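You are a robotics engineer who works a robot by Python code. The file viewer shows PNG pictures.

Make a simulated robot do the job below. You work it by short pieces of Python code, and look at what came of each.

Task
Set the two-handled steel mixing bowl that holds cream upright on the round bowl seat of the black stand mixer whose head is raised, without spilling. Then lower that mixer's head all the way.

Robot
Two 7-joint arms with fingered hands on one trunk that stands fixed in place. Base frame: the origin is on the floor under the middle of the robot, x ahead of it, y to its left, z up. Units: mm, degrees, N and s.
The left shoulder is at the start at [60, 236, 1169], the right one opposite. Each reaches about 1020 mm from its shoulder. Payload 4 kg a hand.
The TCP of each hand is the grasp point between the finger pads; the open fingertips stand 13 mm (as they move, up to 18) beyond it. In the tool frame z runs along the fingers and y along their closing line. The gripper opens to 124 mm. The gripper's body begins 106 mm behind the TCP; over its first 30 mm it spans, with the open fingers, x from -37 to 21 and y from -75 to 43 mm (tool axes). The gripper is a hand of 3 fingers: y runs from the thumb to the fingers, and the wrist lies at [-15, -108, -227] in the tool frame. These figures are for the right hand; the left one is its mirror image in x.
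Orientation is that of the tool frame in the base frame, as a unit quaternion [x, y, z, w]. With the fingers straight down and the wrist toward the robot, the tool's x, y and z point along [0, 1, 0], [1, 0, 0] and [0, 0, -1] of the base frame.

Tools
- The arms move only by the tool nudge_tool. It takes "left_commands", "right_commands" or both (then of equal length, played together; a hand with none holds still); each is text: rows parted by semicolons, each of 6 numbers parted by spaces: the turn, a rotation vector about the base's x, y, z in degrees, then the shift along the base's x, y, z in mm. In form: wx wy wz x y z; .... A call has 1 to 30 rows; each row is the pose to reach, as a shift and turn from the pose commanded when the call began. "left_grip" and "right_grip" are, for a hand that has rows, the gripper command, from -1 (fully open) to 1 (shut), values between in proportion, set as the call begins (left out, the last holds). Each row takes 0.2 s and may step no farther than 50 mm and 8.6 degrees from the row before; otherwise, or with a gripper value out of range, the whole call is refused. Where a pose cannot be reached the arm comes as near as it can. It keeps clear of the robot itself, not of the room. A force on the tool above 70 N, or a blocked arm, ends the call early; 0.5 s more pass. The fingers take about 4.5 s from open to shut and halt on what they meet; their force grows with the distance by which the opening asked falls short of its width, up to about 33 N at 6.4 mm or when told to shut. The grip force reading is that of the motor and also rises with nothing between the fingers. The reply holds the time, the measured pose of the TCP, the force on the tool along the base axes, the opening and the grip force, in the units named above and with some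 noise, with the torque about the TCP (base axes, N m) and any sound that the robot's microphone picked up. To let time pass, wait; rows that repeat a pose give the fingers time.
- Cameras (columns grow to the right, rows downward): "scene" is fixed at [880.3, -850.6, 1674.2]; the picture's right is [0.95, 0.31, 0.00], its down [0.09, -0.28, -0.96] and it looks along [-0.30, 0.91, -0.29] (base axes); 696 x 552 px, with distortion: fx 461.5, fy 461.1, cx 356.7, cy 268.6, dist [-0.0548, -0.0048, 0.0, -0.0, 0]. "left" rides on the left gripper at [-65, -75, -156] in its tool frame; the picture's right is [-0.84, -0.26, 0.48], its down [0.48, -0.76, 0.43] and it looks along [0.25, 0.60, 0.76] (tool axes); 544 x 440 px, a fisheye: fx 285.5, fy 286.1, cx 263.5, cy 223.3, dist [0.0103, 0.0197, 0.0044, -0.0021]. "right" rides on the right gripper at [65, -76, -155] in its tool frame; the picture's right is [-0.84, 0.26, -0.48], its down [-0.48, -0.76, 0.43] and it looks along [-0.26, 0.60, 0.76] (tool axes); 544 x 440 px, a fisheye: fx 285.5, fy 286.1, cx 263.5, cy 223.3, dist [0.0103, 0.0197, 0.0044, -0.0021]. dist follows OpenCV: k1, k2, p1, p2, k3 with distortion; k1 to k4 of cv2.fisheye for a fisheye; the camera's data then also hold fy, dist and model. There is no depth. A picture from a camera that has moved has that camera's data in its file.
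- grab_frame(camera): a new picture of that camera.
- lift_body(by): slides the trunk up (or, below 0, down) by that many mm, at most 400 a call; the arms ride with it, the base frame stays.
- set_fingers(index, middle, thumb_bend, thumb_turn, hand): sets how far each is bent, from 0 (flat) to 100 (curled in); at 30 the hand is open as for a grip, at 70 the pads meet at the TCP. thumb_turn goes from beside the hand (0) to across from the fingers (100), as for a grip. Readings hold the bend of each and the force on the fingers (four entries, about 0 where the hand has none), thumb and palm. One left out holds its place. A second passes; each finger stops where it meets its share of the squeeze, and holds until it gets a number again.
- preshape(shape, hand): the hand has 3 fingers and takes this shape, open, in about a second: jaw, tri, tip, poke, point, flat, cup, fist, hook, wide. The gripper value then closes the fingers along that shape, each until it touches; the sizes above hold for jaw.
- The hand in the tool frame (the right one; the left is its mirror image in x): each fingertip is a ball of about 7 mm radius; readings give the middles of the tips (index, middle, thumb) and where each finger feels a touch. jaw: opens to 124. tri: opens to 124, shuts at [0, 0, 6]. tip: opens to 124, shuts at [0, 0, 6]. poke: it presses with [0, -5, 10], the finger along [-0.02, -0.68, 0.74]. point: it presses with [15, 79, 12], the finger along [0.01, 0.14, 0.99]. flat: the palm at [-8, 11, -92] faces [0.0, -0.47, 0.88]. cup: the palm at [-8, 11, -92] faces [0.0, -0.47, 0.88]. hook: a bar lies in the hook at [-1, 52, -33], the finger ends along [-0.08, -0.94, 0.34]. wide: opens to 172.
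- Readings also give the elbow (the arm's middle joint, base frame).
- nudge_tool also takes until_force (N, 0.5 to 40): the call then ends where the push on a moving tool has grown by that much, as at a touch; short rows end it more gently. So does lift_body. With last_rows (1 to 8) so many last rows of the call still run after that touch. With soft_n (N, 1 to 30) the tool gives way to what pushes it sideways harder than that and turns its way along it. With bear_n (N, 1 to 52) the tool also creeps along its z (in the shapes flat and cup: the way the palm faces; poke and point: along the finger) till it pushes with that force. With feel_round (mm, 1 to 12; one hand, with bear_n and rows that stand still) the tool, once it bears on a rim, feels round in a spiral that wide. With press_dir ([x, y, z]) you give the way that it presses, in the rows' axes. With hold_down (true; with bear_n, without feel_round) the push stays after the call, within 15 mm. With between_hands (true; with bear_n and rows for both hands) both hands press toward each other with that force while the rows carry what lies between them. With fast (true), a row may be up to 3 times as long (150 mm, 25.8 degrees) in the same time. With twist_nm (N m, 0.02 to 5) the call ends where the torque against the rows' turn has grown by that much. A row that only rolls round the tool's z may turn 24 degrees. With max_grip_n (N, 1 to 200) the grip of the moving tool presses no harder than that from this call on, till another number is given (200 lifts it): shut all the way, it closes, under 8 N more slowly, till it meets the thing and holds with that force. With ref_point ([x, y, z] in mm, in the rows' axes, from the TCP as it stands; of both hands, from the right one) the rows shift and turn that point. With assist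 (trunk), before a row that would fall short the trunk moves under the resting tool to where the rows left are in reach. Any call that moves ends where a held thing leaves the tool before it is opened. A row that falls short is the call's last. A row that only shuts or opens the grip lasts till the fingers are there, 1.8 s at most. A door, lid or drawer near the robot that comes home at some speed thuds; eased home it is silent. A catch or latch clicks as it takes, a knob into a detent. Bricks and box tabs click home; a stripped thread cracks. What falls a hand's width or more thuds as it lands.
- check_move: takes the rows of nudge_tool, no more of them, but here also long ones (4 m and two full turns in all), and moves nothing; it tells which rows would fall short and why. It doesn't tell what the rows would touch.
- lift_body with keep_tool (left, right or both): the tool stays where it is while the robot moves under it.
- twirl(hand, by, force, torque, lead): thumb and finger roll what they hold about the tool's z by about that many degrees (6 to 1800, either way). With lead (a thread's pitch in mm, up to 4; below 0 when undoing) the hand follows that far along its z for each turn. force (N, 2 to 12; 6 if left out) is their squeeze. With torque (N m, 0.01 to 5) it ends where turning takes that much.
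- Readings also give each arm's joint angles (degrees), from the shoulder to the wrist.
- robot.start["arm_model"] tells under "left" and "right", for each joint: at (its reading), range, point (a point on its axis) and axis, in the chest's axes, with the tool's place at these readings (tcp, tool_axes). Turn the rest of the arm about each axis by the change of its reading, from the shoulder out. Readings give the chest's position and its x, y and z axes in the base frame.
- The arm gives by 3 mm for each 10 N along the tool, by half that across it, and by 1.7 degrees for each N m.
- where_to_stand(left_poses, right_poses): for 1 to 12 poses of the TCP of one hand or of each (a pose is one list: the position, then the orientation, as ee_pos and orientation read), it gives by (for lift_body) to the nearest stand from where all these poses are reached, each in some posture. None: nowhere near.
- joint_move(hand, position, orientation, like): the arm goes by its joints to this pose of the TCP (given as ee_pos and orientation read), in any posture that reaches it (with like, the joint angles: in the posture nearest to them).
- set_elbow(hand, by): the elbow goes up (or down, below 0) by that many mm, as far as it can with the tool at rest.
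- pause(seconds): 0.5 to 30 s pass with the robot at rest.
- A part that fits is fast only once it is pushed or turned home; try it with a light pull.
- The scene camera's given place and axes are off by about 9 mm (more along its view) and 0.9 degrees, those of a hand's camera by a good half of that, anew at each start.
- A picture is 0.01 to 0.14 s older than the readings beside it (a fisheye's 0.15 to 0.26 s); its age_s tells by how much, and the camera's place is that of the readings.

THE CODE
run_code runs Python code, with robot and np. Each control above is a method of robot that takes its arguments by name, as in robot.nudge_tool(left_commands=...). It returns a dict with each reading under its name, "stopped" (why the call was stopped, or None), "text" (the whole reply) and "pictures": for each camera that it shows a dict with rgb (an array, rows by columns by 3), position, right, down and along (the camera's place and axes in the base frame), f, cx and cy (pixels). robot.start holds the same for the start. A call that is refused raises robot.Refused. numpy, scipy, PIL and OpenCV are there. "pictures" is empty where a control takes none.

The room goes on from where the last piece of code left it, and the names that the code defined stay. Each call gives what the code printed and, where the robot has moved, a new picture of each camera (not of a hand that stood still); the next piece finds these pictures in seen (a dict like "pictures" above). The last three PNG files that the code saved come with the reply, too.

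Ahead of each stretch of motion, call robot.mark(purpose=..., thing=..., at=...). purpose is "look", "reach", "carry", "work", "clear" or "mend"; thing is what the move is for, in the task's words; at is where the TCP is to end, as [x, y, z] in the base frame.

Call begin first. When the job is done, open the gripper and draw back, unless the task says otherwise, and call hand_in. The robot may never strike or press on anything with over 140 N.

Request:
begin()

```text
The code runs in /workdir/runs/start0.
time_s: 0.0
left_ee_pos: [357.8, 257.3, 1653.4]
left_orientation: [0.707, 0.707, 0.0, 0.0]
left_contact_force: [0.0, -0.7, 0.1]
left_torque: [0.0, 0.02, 0.01]
left_width: 123.6
left_grip_force: 0.0
left_shape: jaw
left_bend: [30.0, 30.0, 30.0, 98.0]
left_finger forces: [0.0, 0.0, 0.0, 0.0, 0.0, 0.0]
left_fingertips: [[-8.2, 69.3, 5.1], [8.5, 69.1, 4.6], [-0.1, -68.9, 2.0]]
left_joint angles: [4.5, 0.3, 52.9, 46.3, -43.2, 112.0, 17.0]
left_elbow: [91.4, 344.1, 1553.6]
right_ee_pos: [432.8, -85.4, 1653.4]
right_orientation: [0.707, 0.707, 0.0, 0.0]
right_contact_force: [-0.6, -0.4, -0.5]
right_torque: [0.03, 0.0, -0.01]
right_width: 123.7
right_grip_force: 0.1
right_shape: jaw
right_bend: [30.0, 30.0, 30.0, 98.0]
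right_finger forces: [0.0, 0.1, 0.0, 0.0, 0.0, 0.1]
right_fingertips: [[7.9, 69.5, 4.6], [-8.4, 68.7, 5.1], [0.5, -70.2, 2.1]]
right_joint angles: [-60.3, 27.2, -21.6, 19.5, -30.6, 113.6, 17.8]
right_elbow: [176.1, -183.5, 1547.0]
trunk travel left (down, up): [-532.0, 58.0]
chest position: [1.0, 0.5, 1169.1]
chest axes: [[1.0, 0.0, -0.0009], [0.0, 1.0, -0.0005], [0.0009, 0.0005, 1.0]]
at 0 s; pictures: scene, right, left
```

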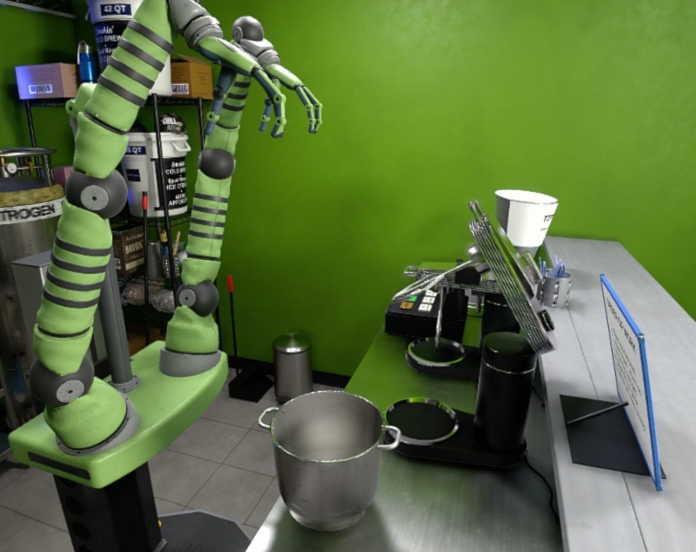

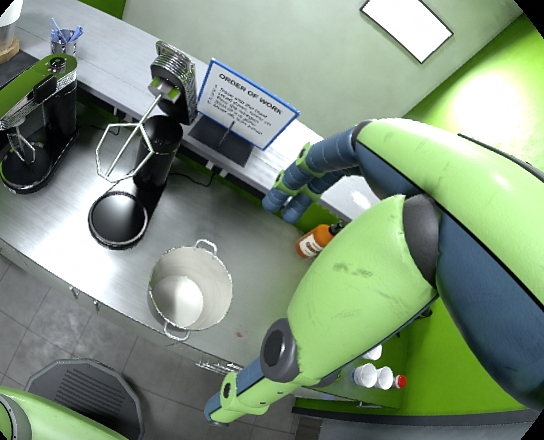

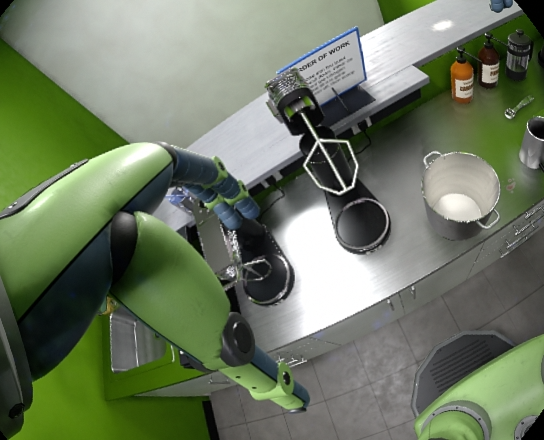

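```python
import cv2, json
from PIL import Image
S=robot.start
print(S.keys())
for k,p in S['pictures'].items():
    print(k,{a:(b if a!='rgb' else b.shape) for a,b in p.items()})
    Image.fromarray(p['rgb']).resize((p['rgb'].shape[1]*3,p['rgb'].shape[0]*3),Image.LANCZOS).save(f'{k}0.png')
print(S['arm_model'])
print(S['text'])
```

```text
dict_keys(['stopped', 'text', 'time_s', 'left_ee_pos', 'left_orientation', 'left_contact_force', 'left_torque', 'left_width', 'left_grip_force', 'left_shape', 'left_bend', 'left_finger forces', 'left_fingertips', 'left_joint angles', 'left_elbow', 'right_ee_pos', 'right_orientation', 'right_contact_force', 'right_torque', 'right_width', 'right_grip_force', 'right_shape', 'right_bend', 'right_finger forces', 'right_fingertips', 'right_joint angles', 'right_elbow', 'trunk travel left (down, up)', 'chest position', 'chest axes', 'pictures', 'arm_model'])
scene {'position': array([ 880.3, -850.6, 1674.2]), 'right': array([0.9502, 0.3115, 0.    ]), 'down': array([ 0.0908, -0.277 , -0.9566]), 'along': array([-0.298 ,  0.909 , -0.2915]), 'f': 461.5, 'cx': 356.7, 'cy': 268.6, 'fy': 461.1, 'dist': array([-0.0548, -0.0048,  0.    , -0.    ,  0.    ]), 'model': 'radial', 'age_s': 0.104, 'rgb': (552, 696, 3)}
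right {'position': array([ 357.1,  -21.3, 1809.2]), 'right': array([ 0.257 , -0.8384,  0.4808]), 'down': array([-0.7615, -0.482 , -0.4334]), 'along': array([ 0.5951, -0.2547, -0.7623]), 'f': 285.5, 'cx': 263.5, 'cy': 223.3, 'fy': 286.1, 'dist': array([ 0.0103,  0.0197,  0.0044, -0.0021]), 'model': 'fisheye', 'age_s': 0.186, 'rgb': (440, 544, 3)}
left {'position': array([ 283.9,  193.4, 1810. ]), 'right': array([-0.2581, -0.8379, -0.4809]), 'down': array([-0.7602,  0.4834, -0.4341]), 'along': array([ 0.5962,  0.2535, -0.7617]), 'f': 285.5, 'cx': 263.5, 'cy': 223.3, 'fy': 286.1, 'dist': array([ 0.0103,  0.0197,  0.0044, -0.0021]), 'model': 'fisheye', 'age_s': 0.165, 'rgb': (440, 544, 3)}
{'left': {'at': [4.48, 0.25, 52.89, 46.29, -43.18, 111.98, 17.03], 'range': [[-129.0, 129.0], [-84.0, 118.0], [-147.0, 147.0], [2.0, 147.0], [-164.0, 164.0], [-115.0, 115.0], [-172.0, 172.0]], 'point': [[59.1, 176.0, -161.2], [58.9, 235.0, 0.5], [59.3, 275.8, 112.5], [86.4, 343.6, 384.0], [125.8, 340.1, 502.7], [247.5, 271.4, 713.1], [289.7, 271.5, 657.2]], 'axis': [[-0.0009, 0.3424, 0.9396], [-0.0779, 0.9367, -0.3414], [-0.0035, -0.3427, -0.9394], [0.7481, 0.6224, -0.2299], [-0.4821, 0.2718, -0.8329], [0.2335, 0.9561, 0.1768], [-0.6027, -0.0004, 0.798]], 'slides': [False, False, False, False, False, False, False], 'tcp': [355.3, 256.4, 486.5], 'tool_axes': [[-0.0002, 1.0, 0.0003], [1.0, 0.0002, 0.001], [0.001, 0.0003, -1.0]]}, 'right': {'at': [-60.33, 27.16, -21.56, 19.46, -30.63, 113.6, 17.81], 'range': [[-129.0, 129.0], [-84.0, 118.0], [-147.0, 147.0], [2.0, 147.0], [-164.0, 164.0], [-115.0, 115.0], [-172.0, 172.0]], 'point': [[59.1, -177.1, -161.4], [58.9, -236.2, 0.2], [85.7, -228.2, 116.2], [177.0, -184.1, 378.3], [207.1, -174.0, 499.4], [322.0, -103.4, 712.9], [364.2, -103.3, 657.0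]], 'axis': [[0.0009, 0.3434, -0.9392], [-0.869, 0.4649, 0.1692], [0.2251, 0.067, 0.9721], [-0.6464, 0.7568, 0.0975], [0.4551, 0.2798, 0.8454], [-0.2442, 0.9522, -0.1837], [0.6025, 0.0006, -0.7982]], 'slides': [False, False, False, False, False, False, False], 'tcp': [429.8, -88.1, 486.3], 'tool_axes': [[-0.0001, 1.0, 0.0007], [1.0, 0.0001, 0.0008], [0.0008, 0.0007, -1.0]]}}
time_s: 0.0
left_ee_pos: [357.8, 257.3, 1653.4]
left_orientation: [0.707, 0.707, 0.0, 0.0]
left_contact_force: [0.0, -0.7, 0.1]
left_torque: [0.0, 0.02, 0.01]
left_width: 123.6
left_grip_force: 0.0
left_shape: jaw
left_bend: [30.0, 30.0, 30.0, 98.0]
left_finger forces: [0.0, 0.0, 0.0, 0.0, 0.0, 0.0]
left_fingertips: [[-8.2, 69.3, 5.1], [8.5, 69.1, 4.6], [-0.1, -68.9, 2.0]]
left_joint angles: [4.5, 0.3, 52.9, 46.3, -43.2, 112.0, 17.0]
left_elbow: [91.4, 344.1, 1553.6]
right_ee_pos: [432.8, -85.4, 1653.4]
right_orientation: [0.707, 0.707, 0.0, 0.0]
right_contact_force: [-0.6, -0.4, -0.5]
right_torque: [0.03, 0.0, -0.01]
right_width: 123.7
right_grip_force: 0.1
right_shape: jaw
right_bend: [30.0, 30.0, 30.0, 98.0]
right_finger forces: [0.0, 0.1, 0.0, 0.0, 0.0, 0.1]
right_fingertips: [[7.9, 69.5, 4.6], [-8.4, 68.7, 5.1], [0.5, -70.2, 2.1]]
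right_joint angles: [-60.3, 27.2, -21.6, 19.5, -30.6, 113.6, 17.8]
right_elbow: [176.1, -183.5, 1547.0]
trunk travel left (down, up): [-532.0, 58.0]
chest position: [1.0, 0.5, 1169.1]
chest axes: [[1.0, 0.0, -0.0009], [0.0, 1.0, -0.0005], [0.0009, 0.0005, 1.0]]
at 0 s; pictures: right0.png, left0.png
```

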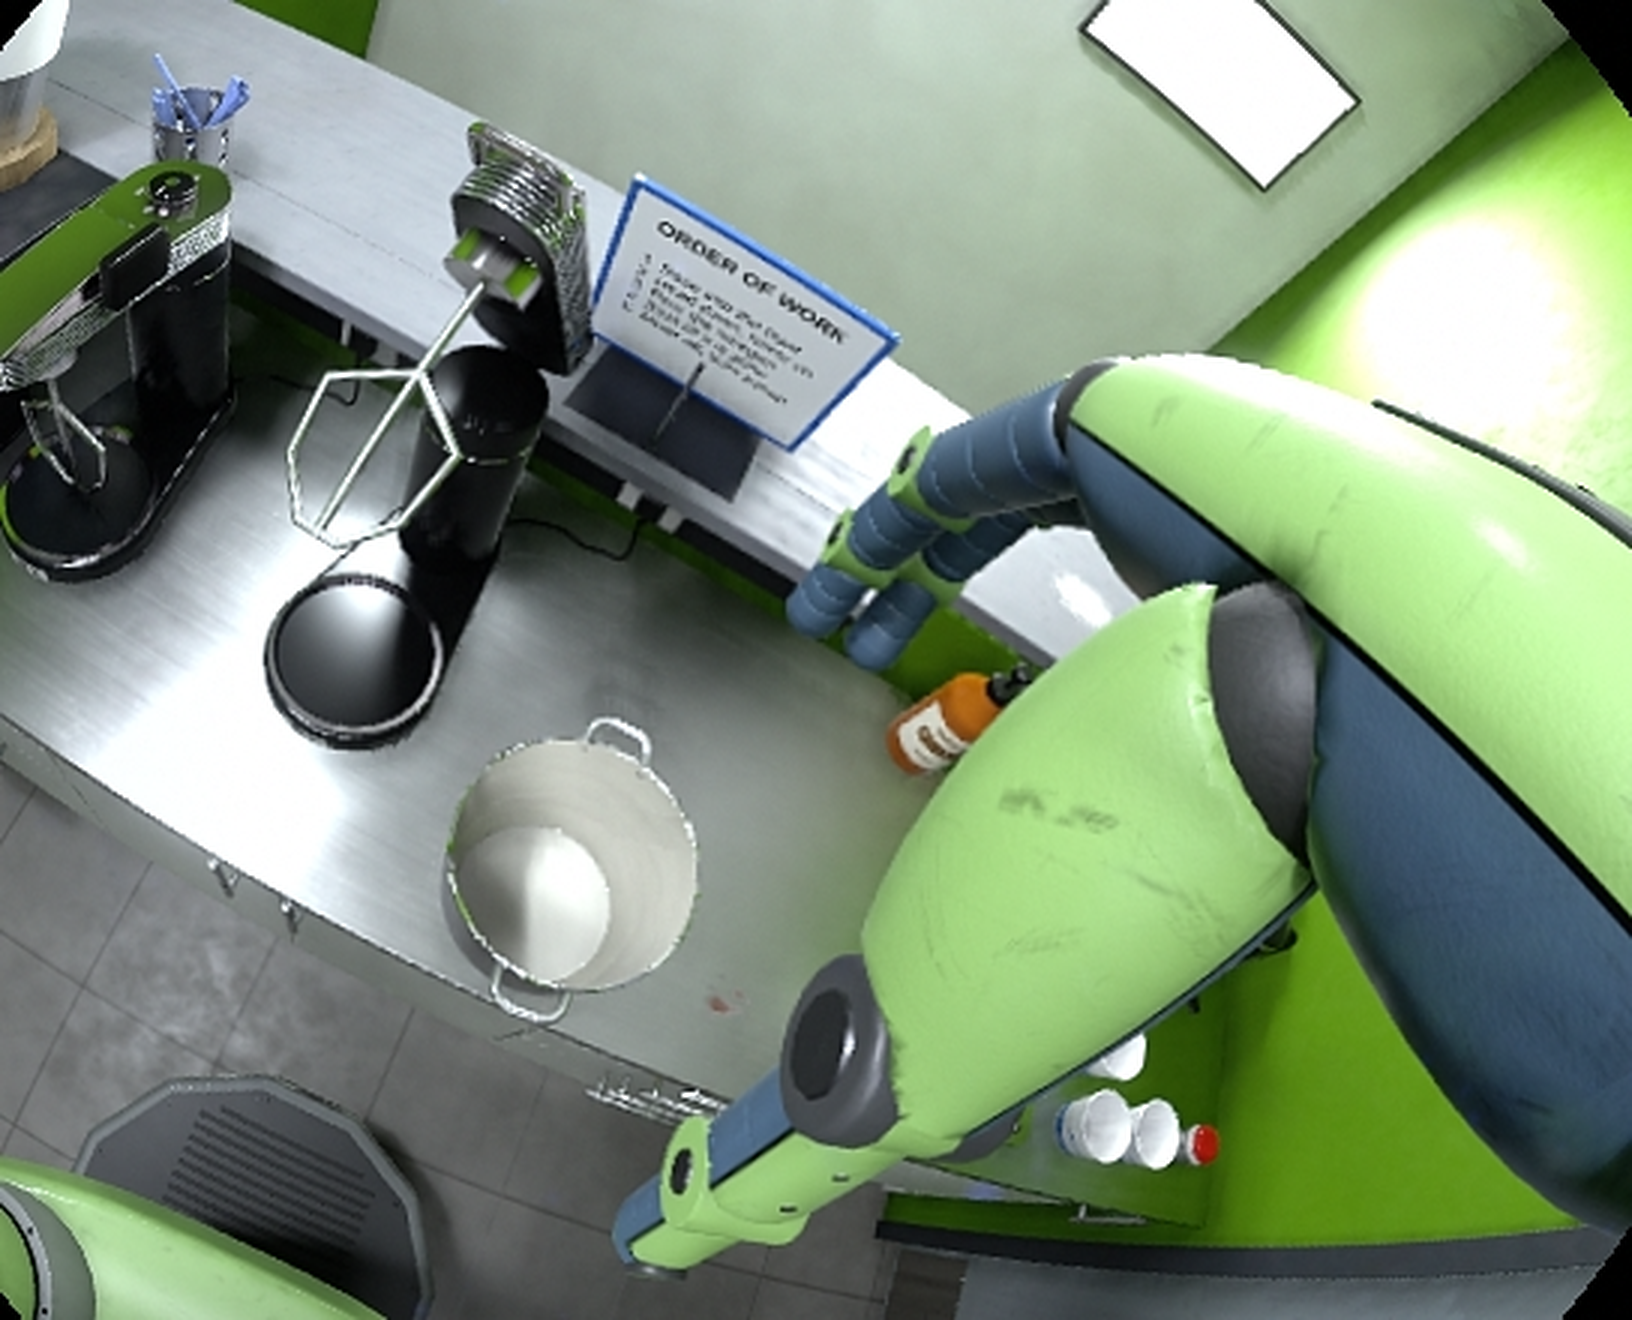

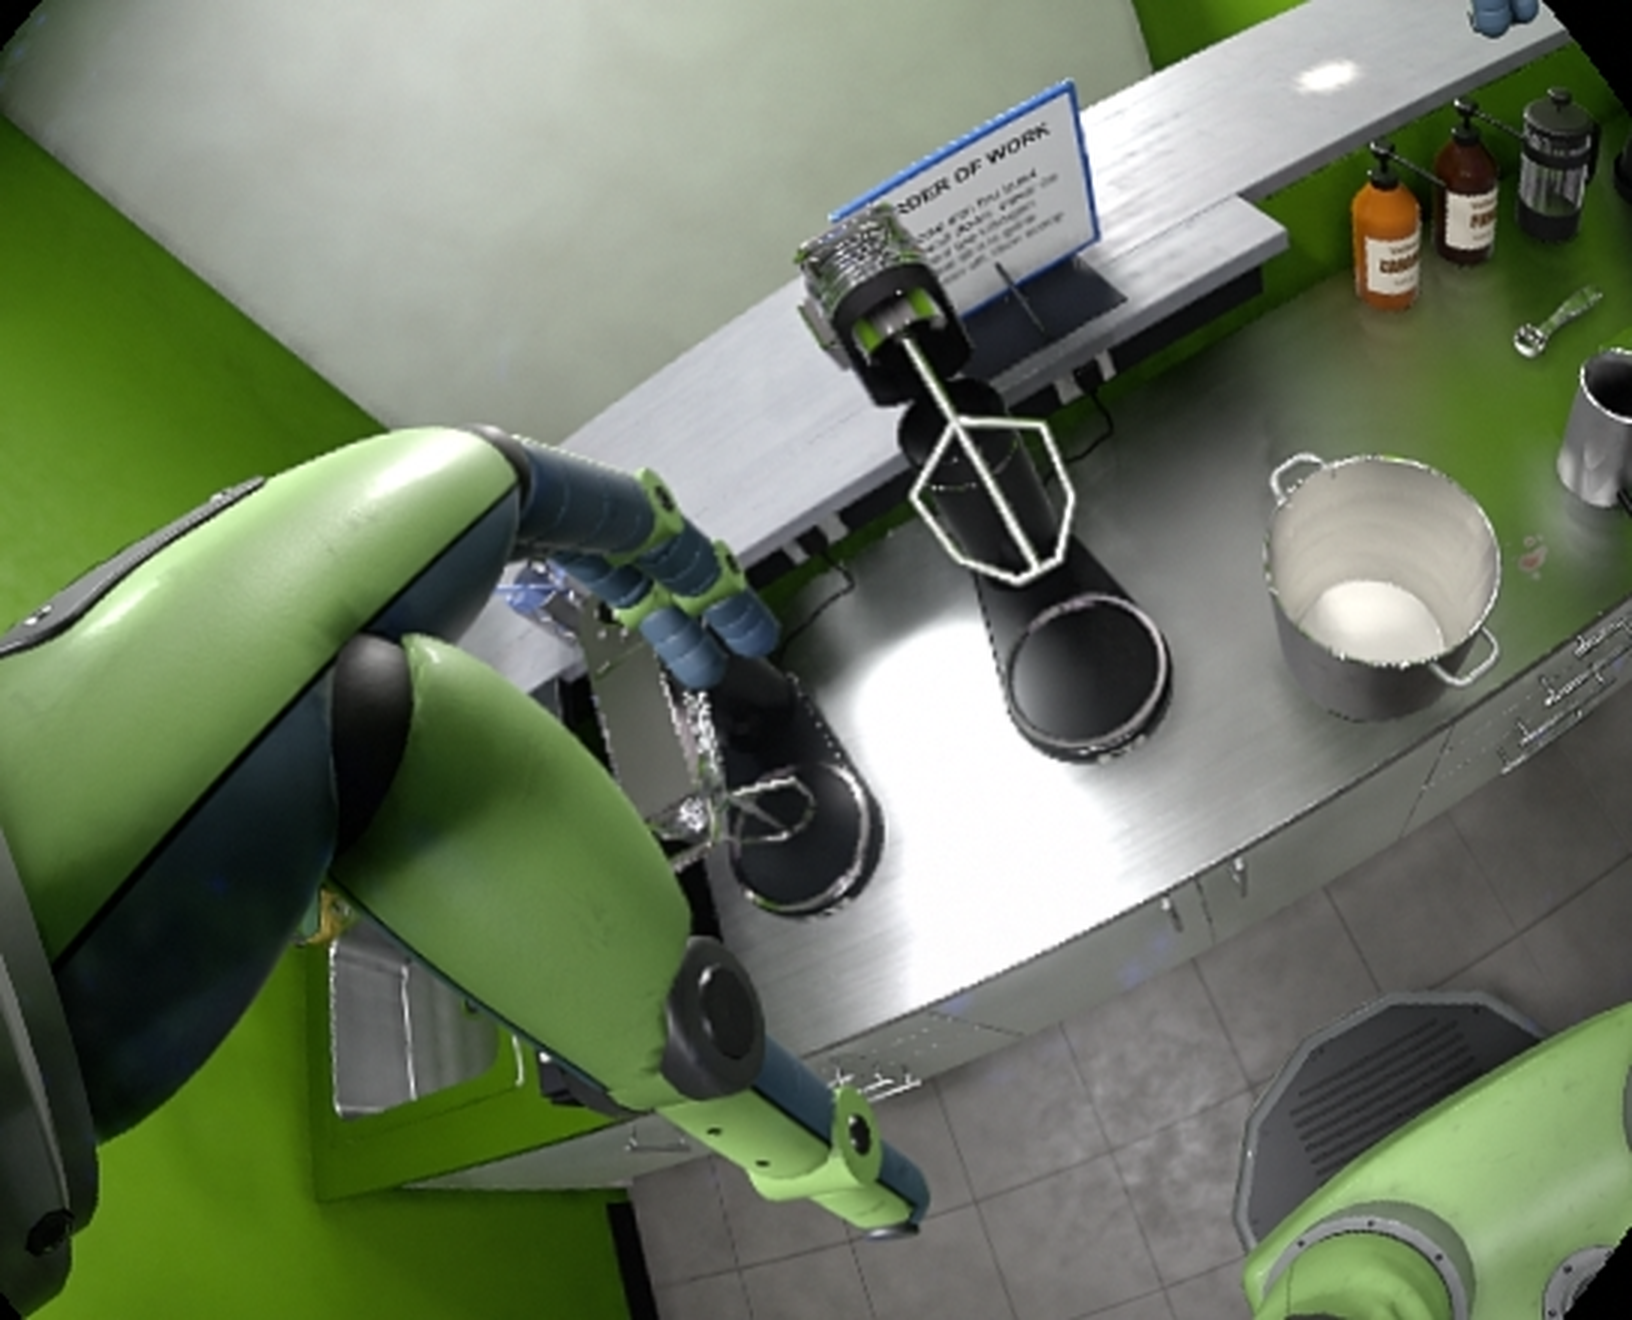

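```python
def grab(cam,n=1):
    ps=[robot.grab_frame(camera=cam)['pictures'][cam] for i in range(n)]
    p=dict(ps[0]); p['rgb']=np.mean([q['rgb'].astype(float) for q in ps],0).round().astype(np.uint8)
    for k in ['position','right','down','along']: p[k]=np.mean([q[k] for q in ps],0)
    return p
P0={c:grab(c,6) for c in ['scene','right','left']}
def crop(p,x0,y0,x1,y1,s,name,grid=20,gamma=1.0,pts=None):
    im=p['rgb'][y0:y1,x0:x1]
    im=(255*(im/255.)**gamma).astype(np.uint8)
    im=cv2.resize(im,None,fx=s,fy=s,interpolation=cv2.INTER_CUBIC).copy()
    if grid:
        for x in range((x0//grid+1)*grid,x1,grid):
            X=int((x-x0+.5)*s); cv2.line(im,(X,0),(X,10),(255,255,0),1); cv2.putText(im,str(x),(X-12,22),0,.4,(255,0,0),1)
            for y in range((y0//grid+1)*grid,y1,grid):
                Y=int((y-y0+.5)*s); cv2.drawMarker(im,(X,Y),(255,0,255),cv2.MARKER_CROSS,5,1)
        for y in range((y0//grid+1)*grid,y1,grid):
            Y=int((y-y0+.5)*s); cv2.line(im,(0,Y),(10,Y),(255,255,0),1); cv2.putText(im,str(y),(12,Y+4),0,.4,(255,0,0),1)
    if pts is not None:
        for u,v in pts:
            if np.isfinite(u) and abs(u)<5000 and abs(v)<5000: cv2.circle(im,(int((u-x0+.5)*s),int((v-y0+.5)*s)),1,(255,0,0),-1)
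    Image.fromarray(im).save(name)
crop(P0['scene'],370,180,590,480,5,'a.png',gamma=.7)
crop(P0['scene'],240,370,480,552,6,'b.png',gamma=.8)
crop(P0['right'],190,50,310,160,10,'c.png',grid=0)
for c in P0: print(c,P0[c]['position'],P0[c]['along'])
```

```text
scene [ 880.3 -850.6 1674.2] [-0.298   0.909  -0.2915]
right [ 357.1  -21.3 1809.2] [ 0.5951 -0.2547 -0.7623]
left [ 283.9  193.4 1810. ] [ 0.5962  0.2535 -0.7617]
at 0 s; pictures: a.png, b.png, c.png
```

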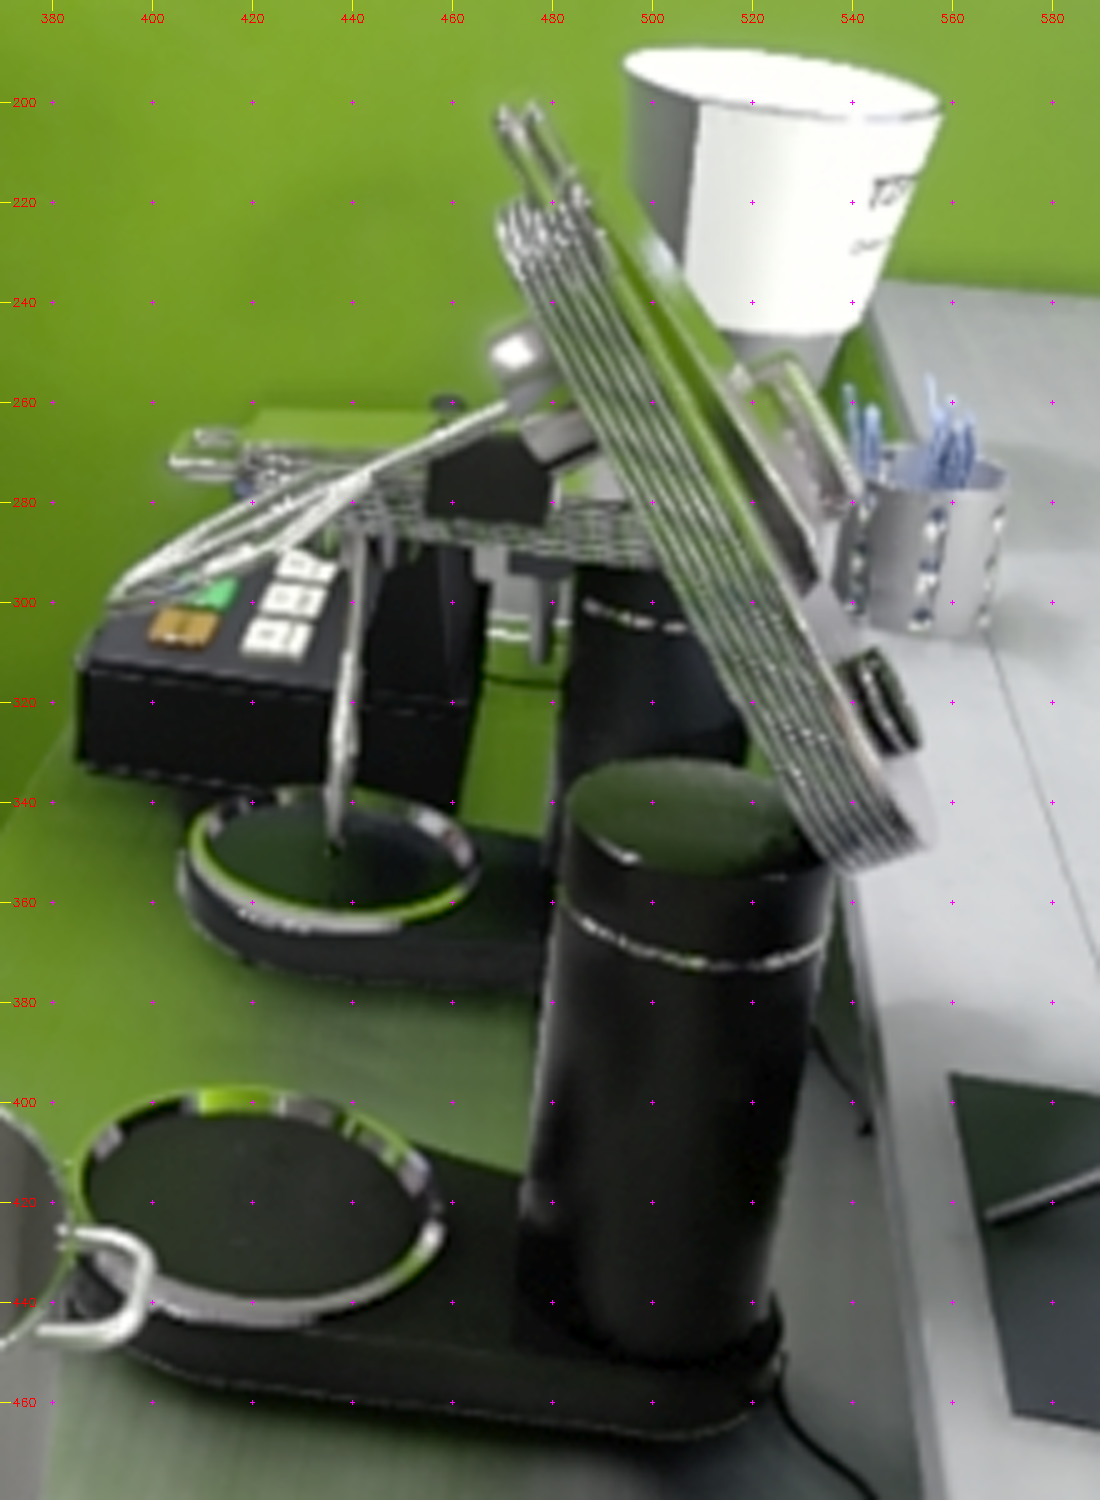

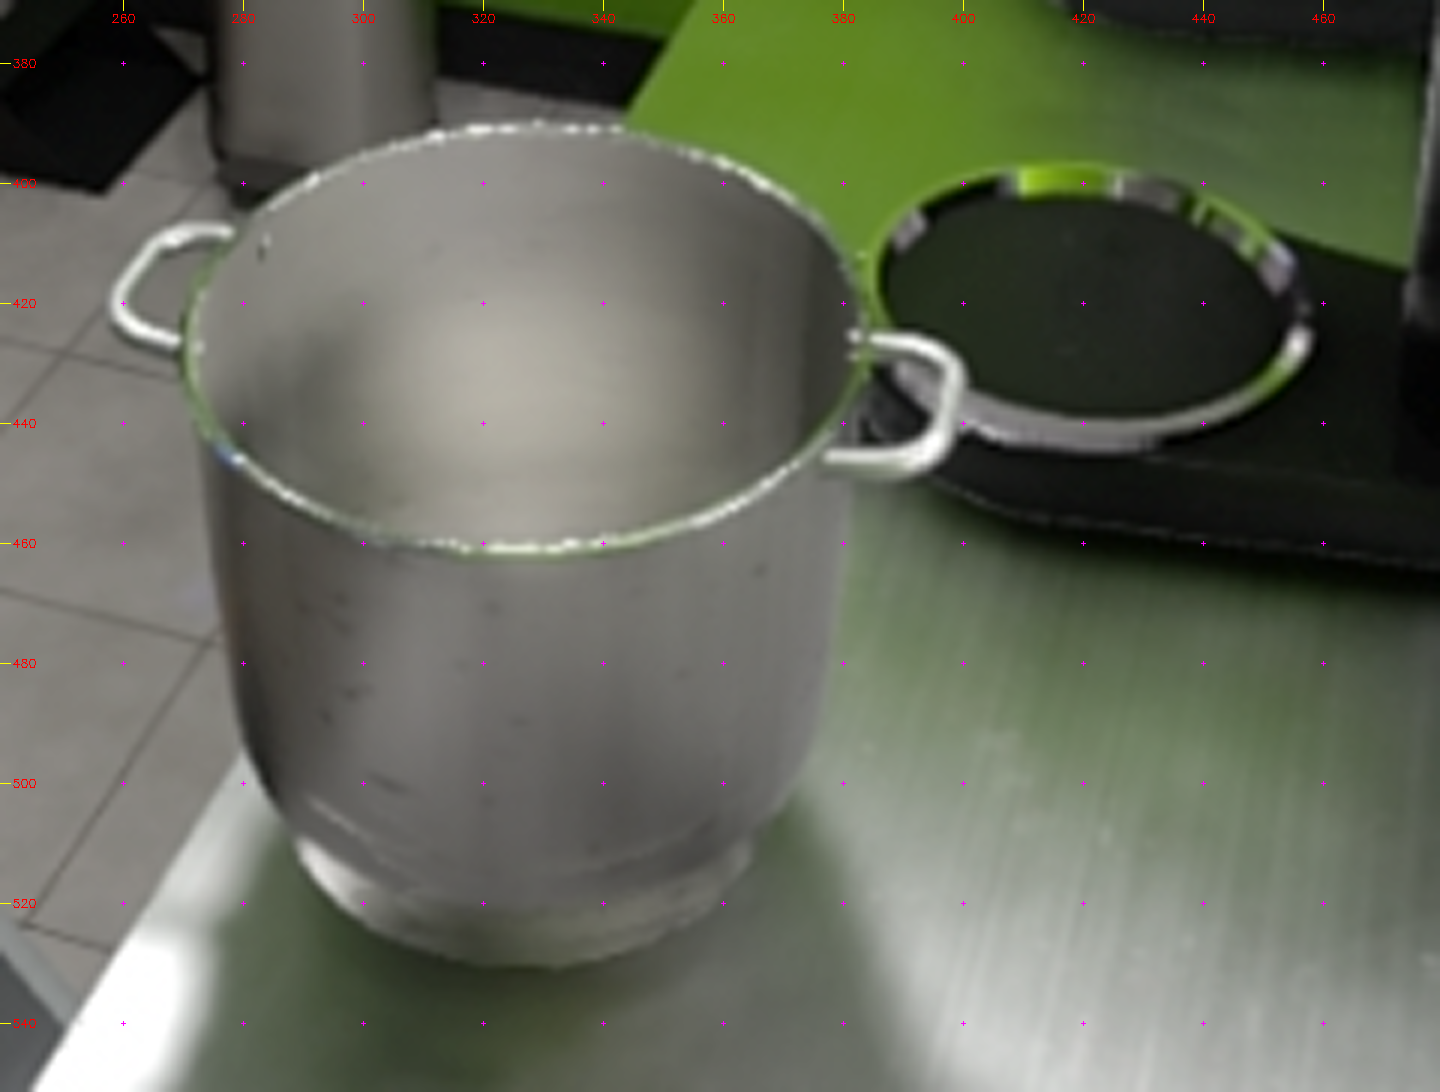

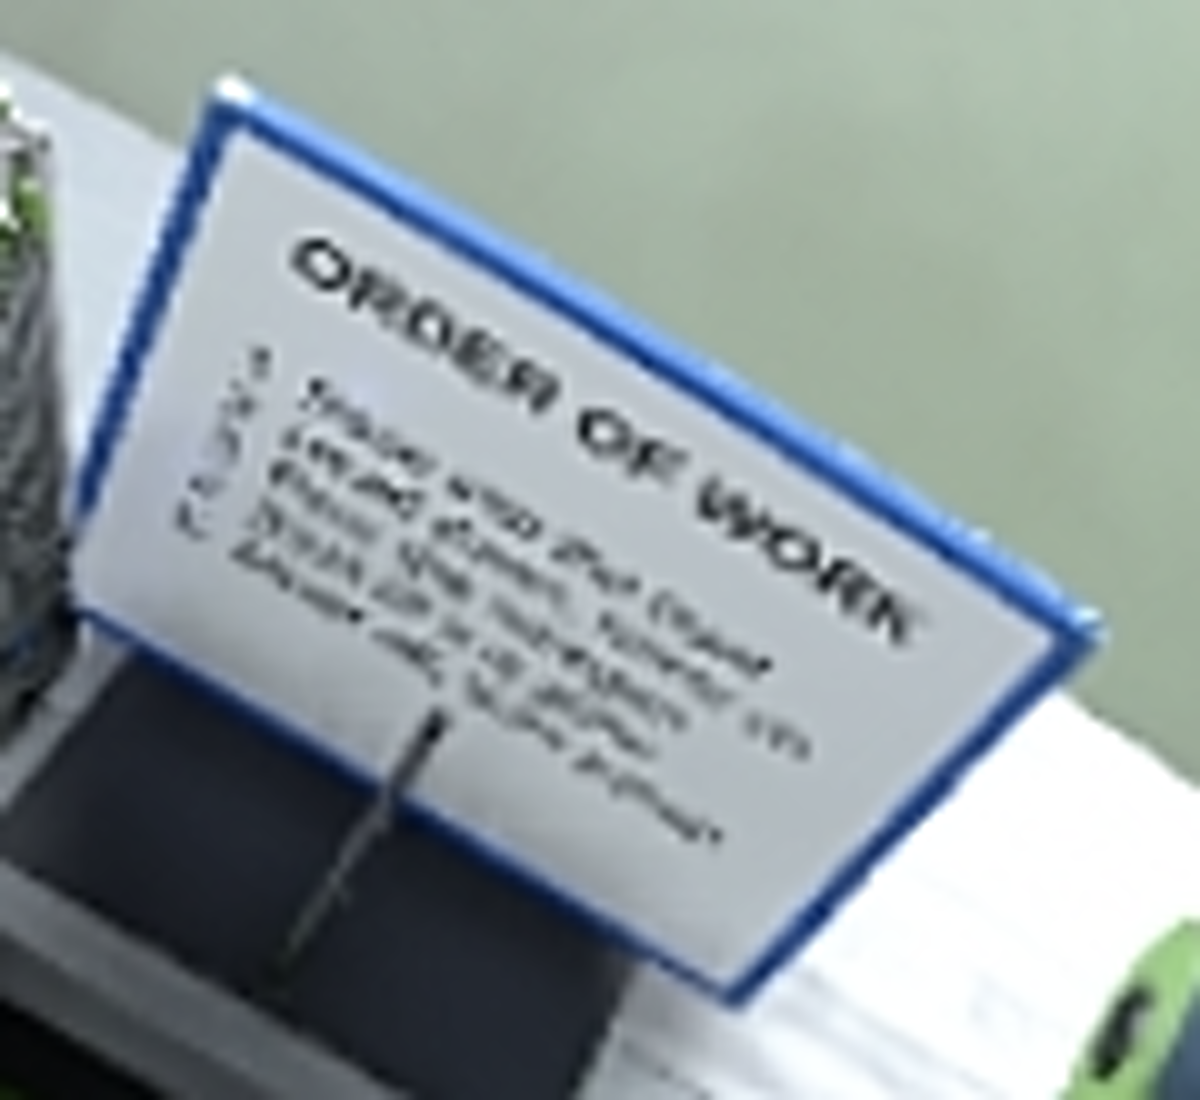

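```python
from scipy.spatial.transform import Rotation as Ro
from scipy.optimize import least_squares
np.set_printoptions(precision=2,suppress=True,linewidth=160)
def camR(p): return np.array([p['right'],p['down'],p['along']])
def proj(p,X):
    X=np.atleast_2d(np.array(X,float)); c=(X-p['position'])@camR(p).T
    d=p['dist']
    if p['model']=='fisheye':
        r=np.hypot(c[:,0],c[:,1])+1e-9; th=np.arctan2(r,c[:,2])
        td=th*(1+d[0]*th**2+d[1]*th**4+d[2]*th**6+d[3]*th**8)
        x=td*c[:,0]/r; y=td*c[:,1]/r
    else:
        x=c[:,0]/c[:,2]; y=c[:,1]/c[:,2]; r2=x*x+y*y; k=1+d[0]*r2+d[1]*r2**2
        x=x*k;y=y*k
    return np.c_[p['f']*x+p['cx'],p['fy']*y+p['cy']]
def ray(p,uv):
    x=(uv[0]-p['cx'])/p['f']; y=(uv[1]-p['cy'])/p['fy']; d=p['dist']; rd=np.hypot(x,y)+1e-12
    if p['model']=='fisheye':
        th=rd
        for i in range(30): th=rd/(1+d[0]*th**2+d[1]*th**4+d[2]*th**6+d[3]*th**8)
        v=np.array([np.sin(th)*x/rd,np.sin(th)*y/rd,np.cos(th)])
    else:
        r=rd
        for i in range(30): r=rd/(1+d[0]*r*r+d[1]*r**4)
        v=np.array([x*r/rd,y*r/rd,1])
    v=camR(p).T@v
    return v/np.linalg.norm(v)
def tri(obs):
    A=np.zeros((3,3));b=np.zeros(3)
    for p,uv in obs:
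        v=ray(p,uv);M=np.eye(3)-np.outer(v,v);A+=M;b+=M@p['position']
    X=np.linalg.solve(A,b)
    return X,[ (proj(p,X)[0]-uv).round(1).tolist() for p,uv in obs]
def onz(p,uv,z):
    v=ray(p,uv); return p['position']+v*(z-p['position'][2])/v[2]
crop(P0['right'],80,180,250,350,8,'a.png',grid=10)
crop(P0['left'],320,130,510,270,8,'b.png',grid=10)
crop(P0['right'],85,30,215,200,8,'c.png',grid=10,gamma=.7)
```

```text
at 0 s; pictures: a.png, b.png, c.png
```

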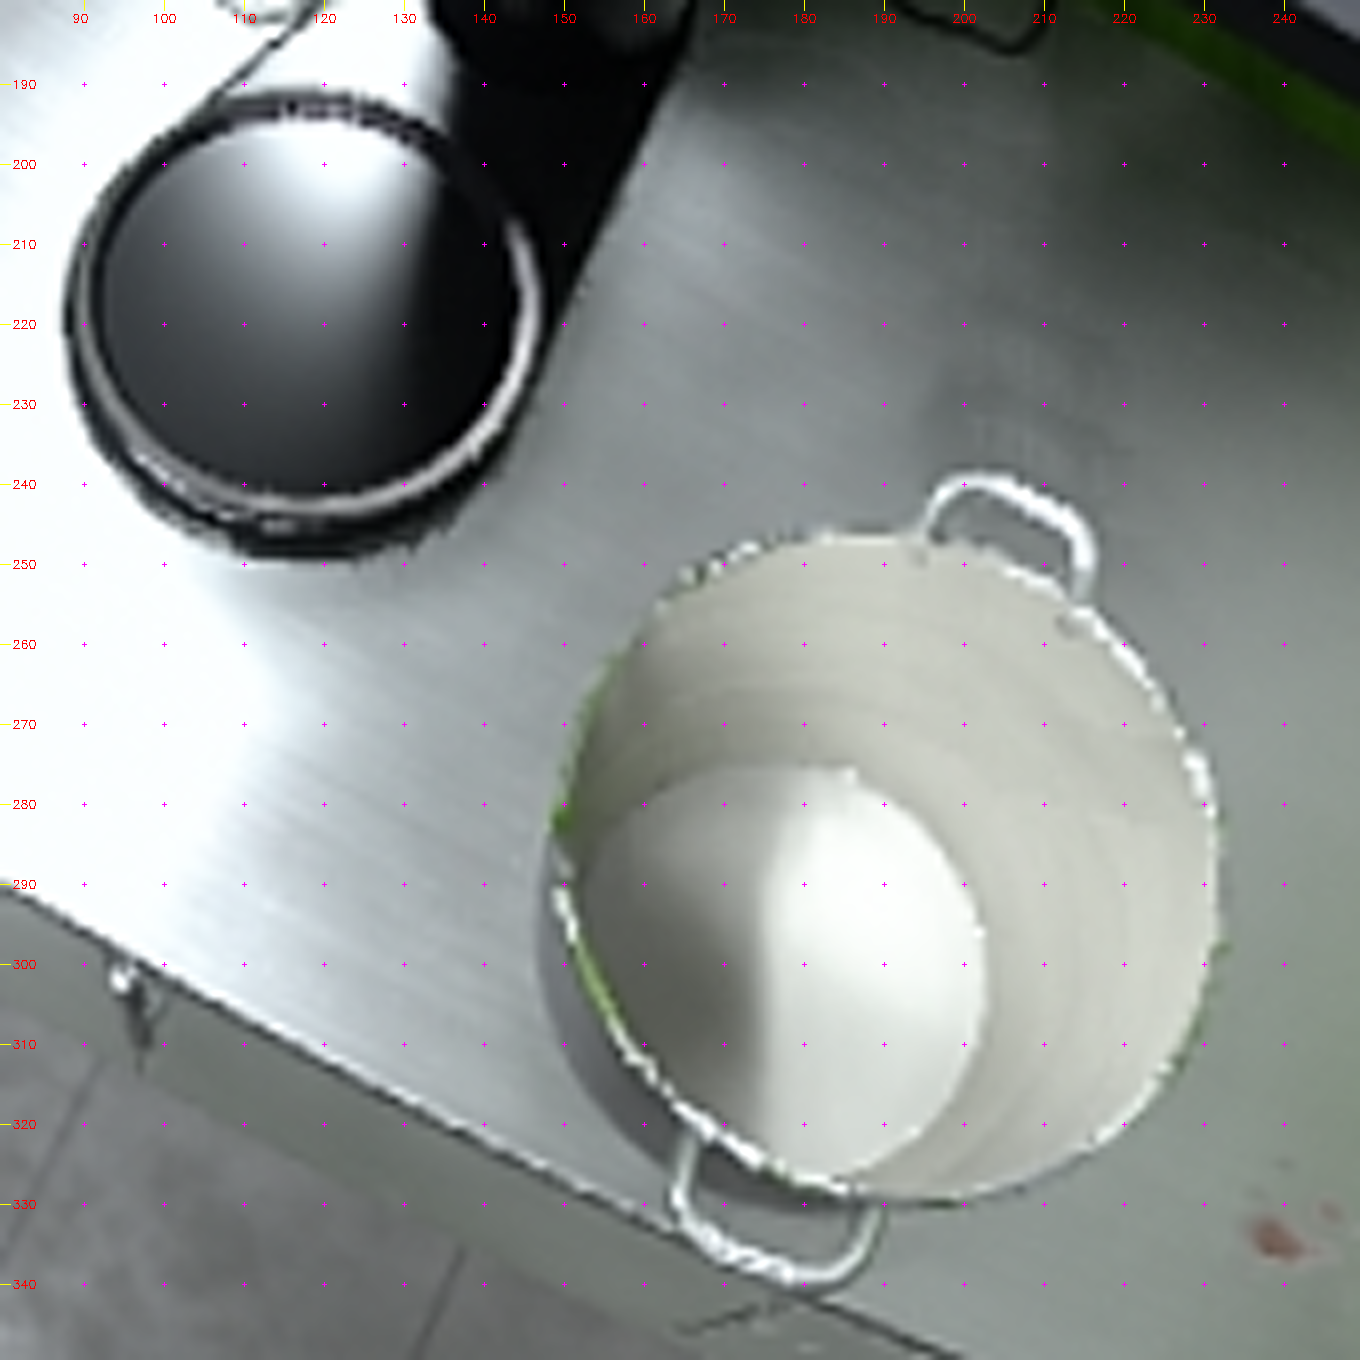

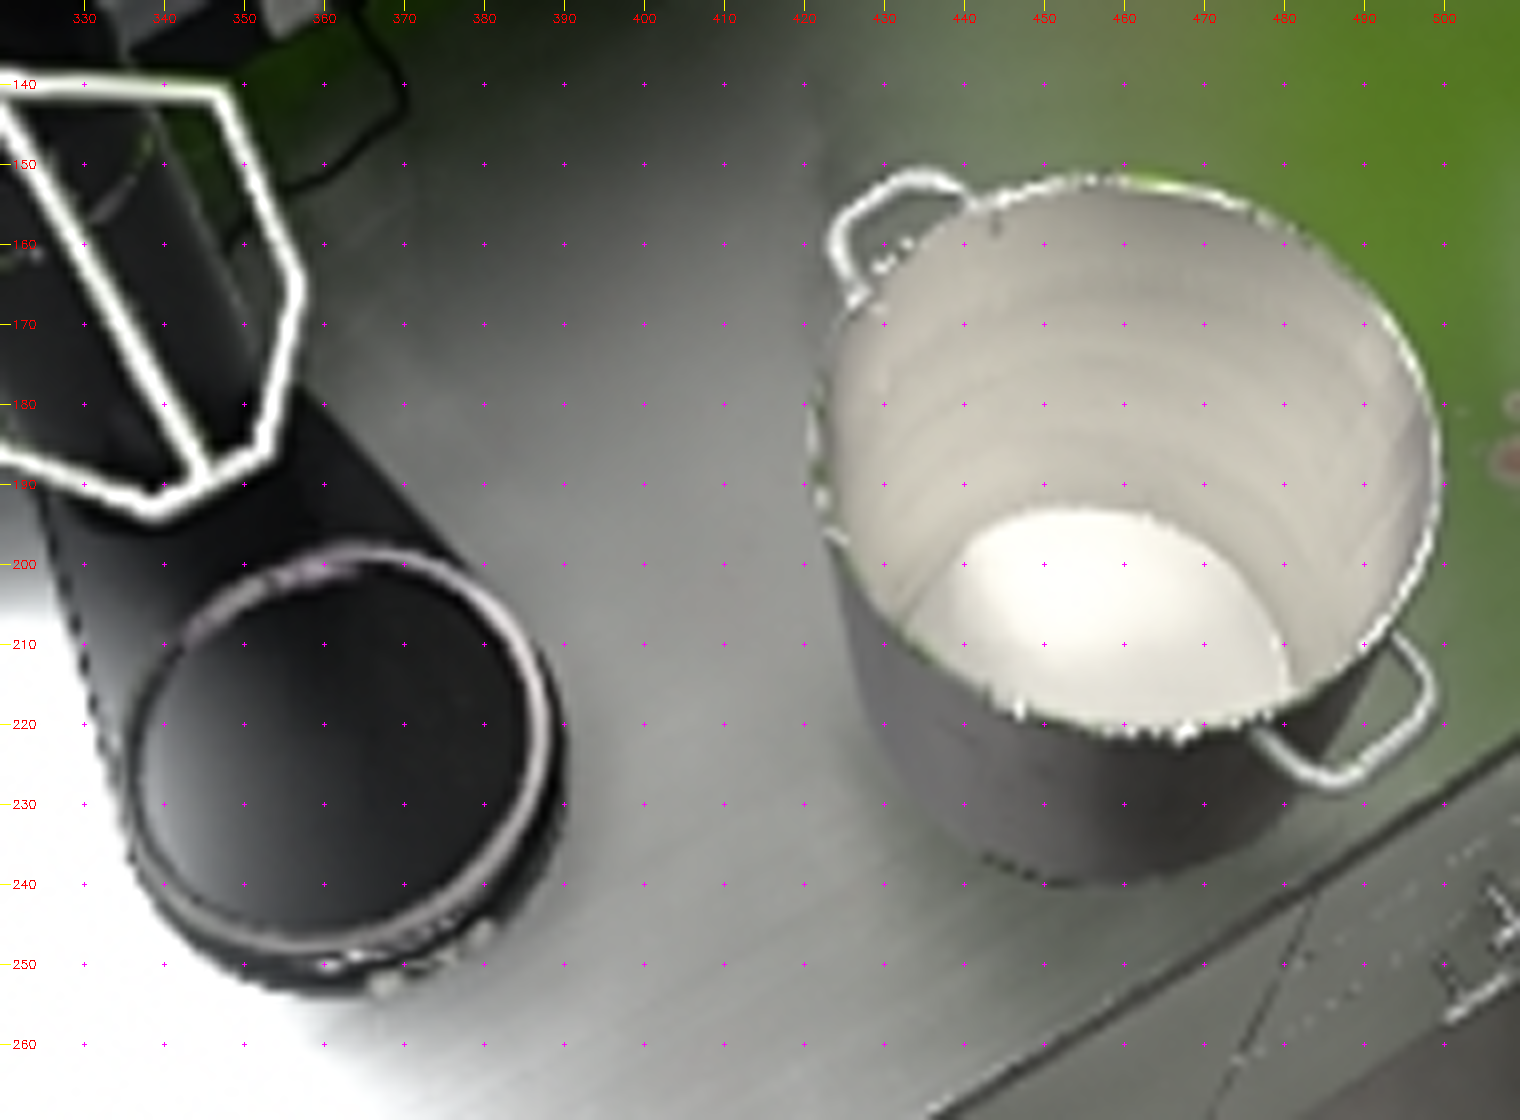

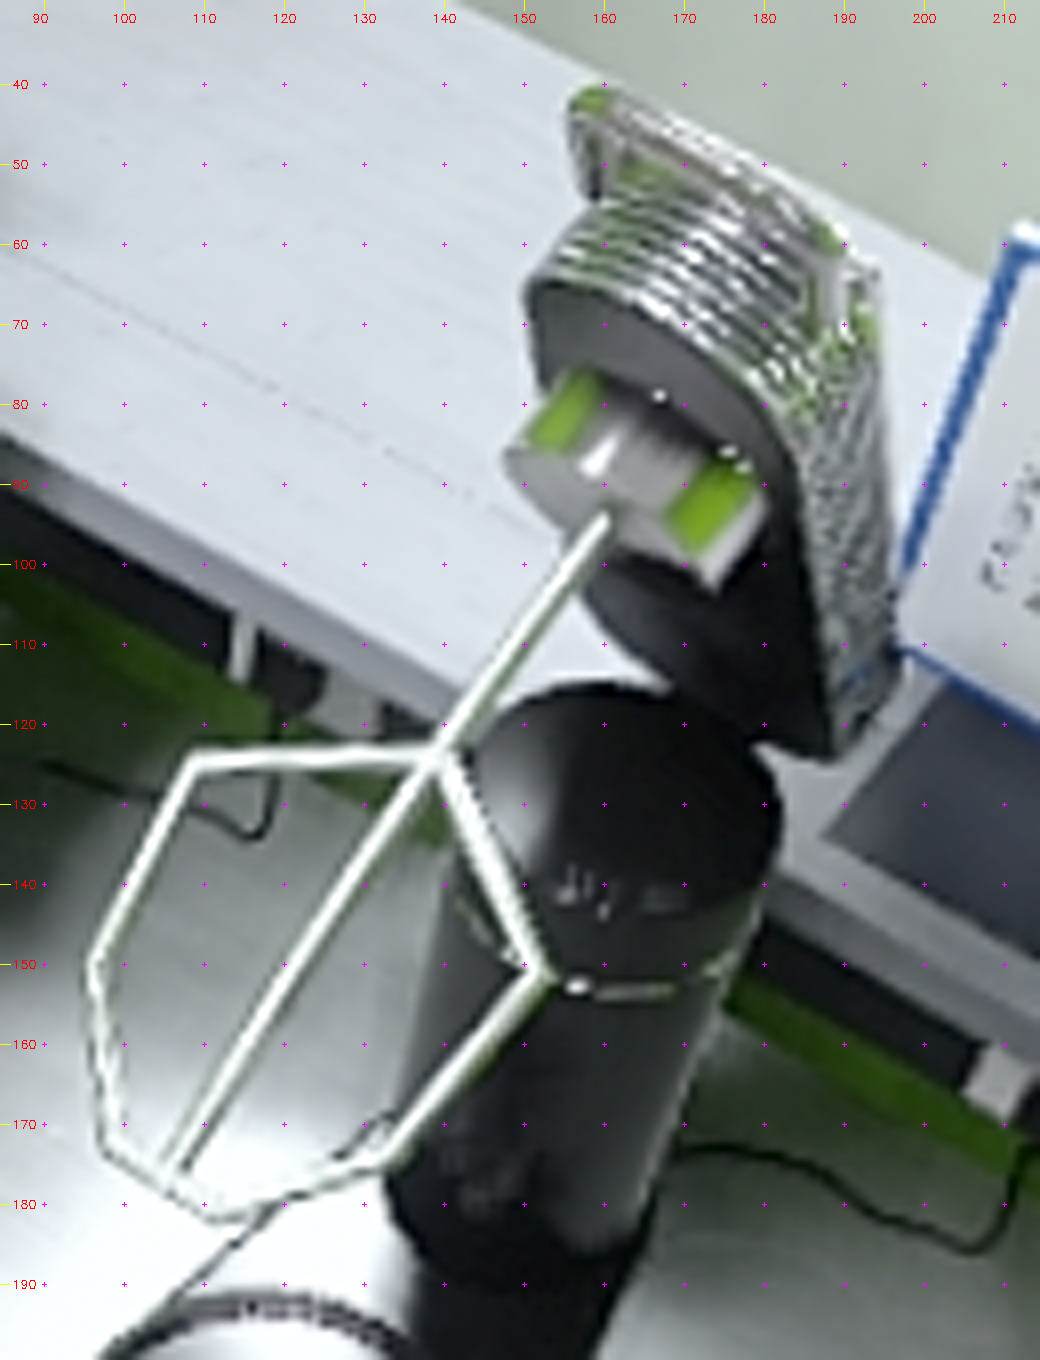

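```python
def px(l,x0,y0,s): return [(x/s+x0-.5,y/s+y0-.5) for x,y in l]
Sx=lambda l:px(l,240,370,6); Rx=lambda l:px(l,80,180,8); Lx=lambda l:px(l,320,130,8)
rim={'scene':Sx([(540,126),(437,136),(313,181),(215,262),(187,350),(228,455),(290,497),(420,542),(530,549),(700,523),(800,452),(868,330),(830,232),(760,181),(690,152)]),
 'right':Rx([(870,538),(745,552),(660,606),(595,700),(558,820),(565,915),(610,1020),(690,1115),(790,1178),(930,1202),(1100,1138),(1170,1065),(1217,930),(1208,795),(1130,660),(1020,573)]),
 'left':Lx([(1090,180),(1010,196),(907,243),(840,325),(812,430),(835,537),(910,645),(1018,708),(1140,733),(1265,717),(1380,635),(1437,480),(1400,340),(1290,230),(1200,192)])}
seat={'scene':Sx([(1060,165),(950,183),(880,245),(880,325),(960,395),(1100,424),(1230,398),(1300,325),(1280,247),(1180,188)]),
 'right':Rx([(310,97),(200,125),(115,200),(85,300),(110,410),(200,485),(320,505),(440,470),(515,380),(527,280),(480,180),(400,115)]),
 'left':Lx([(370,552),(270,570),(190,622),(135,740),(150,860),(230,930),(330,943),(450,895),(525,800),(540,700),(490,600)])}
def circ_res(p,uvs,c):
    out=[]
    for uv in uvs:
        X=onz(p,uv,c[2]); d=X[:2]-c[:2]; Y=np.r_[c[:2]+d/np.linalg.norm(d)*c[3],c[2]]
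        t=np.r_[-d[1],d[0],0]/np.linalg.norm(d)
        a,b=proj(p,[Y,Y+t]); n=np.array([b[1]-a[1],a[0]-b[0]]); n/=np.linalg.norm(n)
        out.append((a-uv)@n)
    return out
def fitc(obs,x0):
    r=least_squares(lambda c:np.concatenate([circ_res(p,u,c) for p,u in obs]),x0); return r.x,np.sqrt(np.mean(r.fun**2))
for nm,o,x0 in [('rim',rim,[550,-200,1100,100]),('seat',seat,[650,100,950,80])]:
    for cs in [('scene','right','left'),('right','left'),('scene','right'),('scene','left')]:
        print(nm,cs,fitc([(P0[c],o[c]) for c in cs],x0))
crop(P0['left'],250,20,380,200,8,'a.png',grid=10,gamma=.7)
crop(P0['right'],0,30,110,200,8,'b.png',grid=10,gamma=.7)
crop(P0['scene'],440,185,570,365,8,'c.png',grid=10,gamma=.8)
```

```text
rim ('scene', 'right', 'left') (array([ 596.64, -130.95, 1125.1 ,  110.51]), np.float64(2.8698846592631355))
rim ('right', 'left') (array([ 597.14, -121.4 , 1141.52,  106.43]), np.float64(0.2757115600959097))
rim ('scene', 'right') (array([ 593.47, -130.37, 1123.57,  110.99]), np.float64(3.004816923458584))
rim ('scene', 'left') (array([ 593.75, -135.28, 1126.62,  110.67]), np.float64(2.7318539200741614))
seat ('scene', 'right', 'left') (array([732.77, 153.42, 980.16,  89.58]), np.float64(2.4561492051919243))
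seat ('right', 'left') (array([ 727.84,  155.12, 1003.79,   86.38]), np.float64(0.805472751525103))
seat ('scene', 'right') (array([731.19, 155.42, 977.84,  90.73]), np.float64(2.8209315621354096))
seat ('scene', 'left') (array([728.47, 148.38, 980.22,  89.1 ]), np.float64(2.031374217199762))
at 0 s; pictures: a.png, b.png, c.png
```

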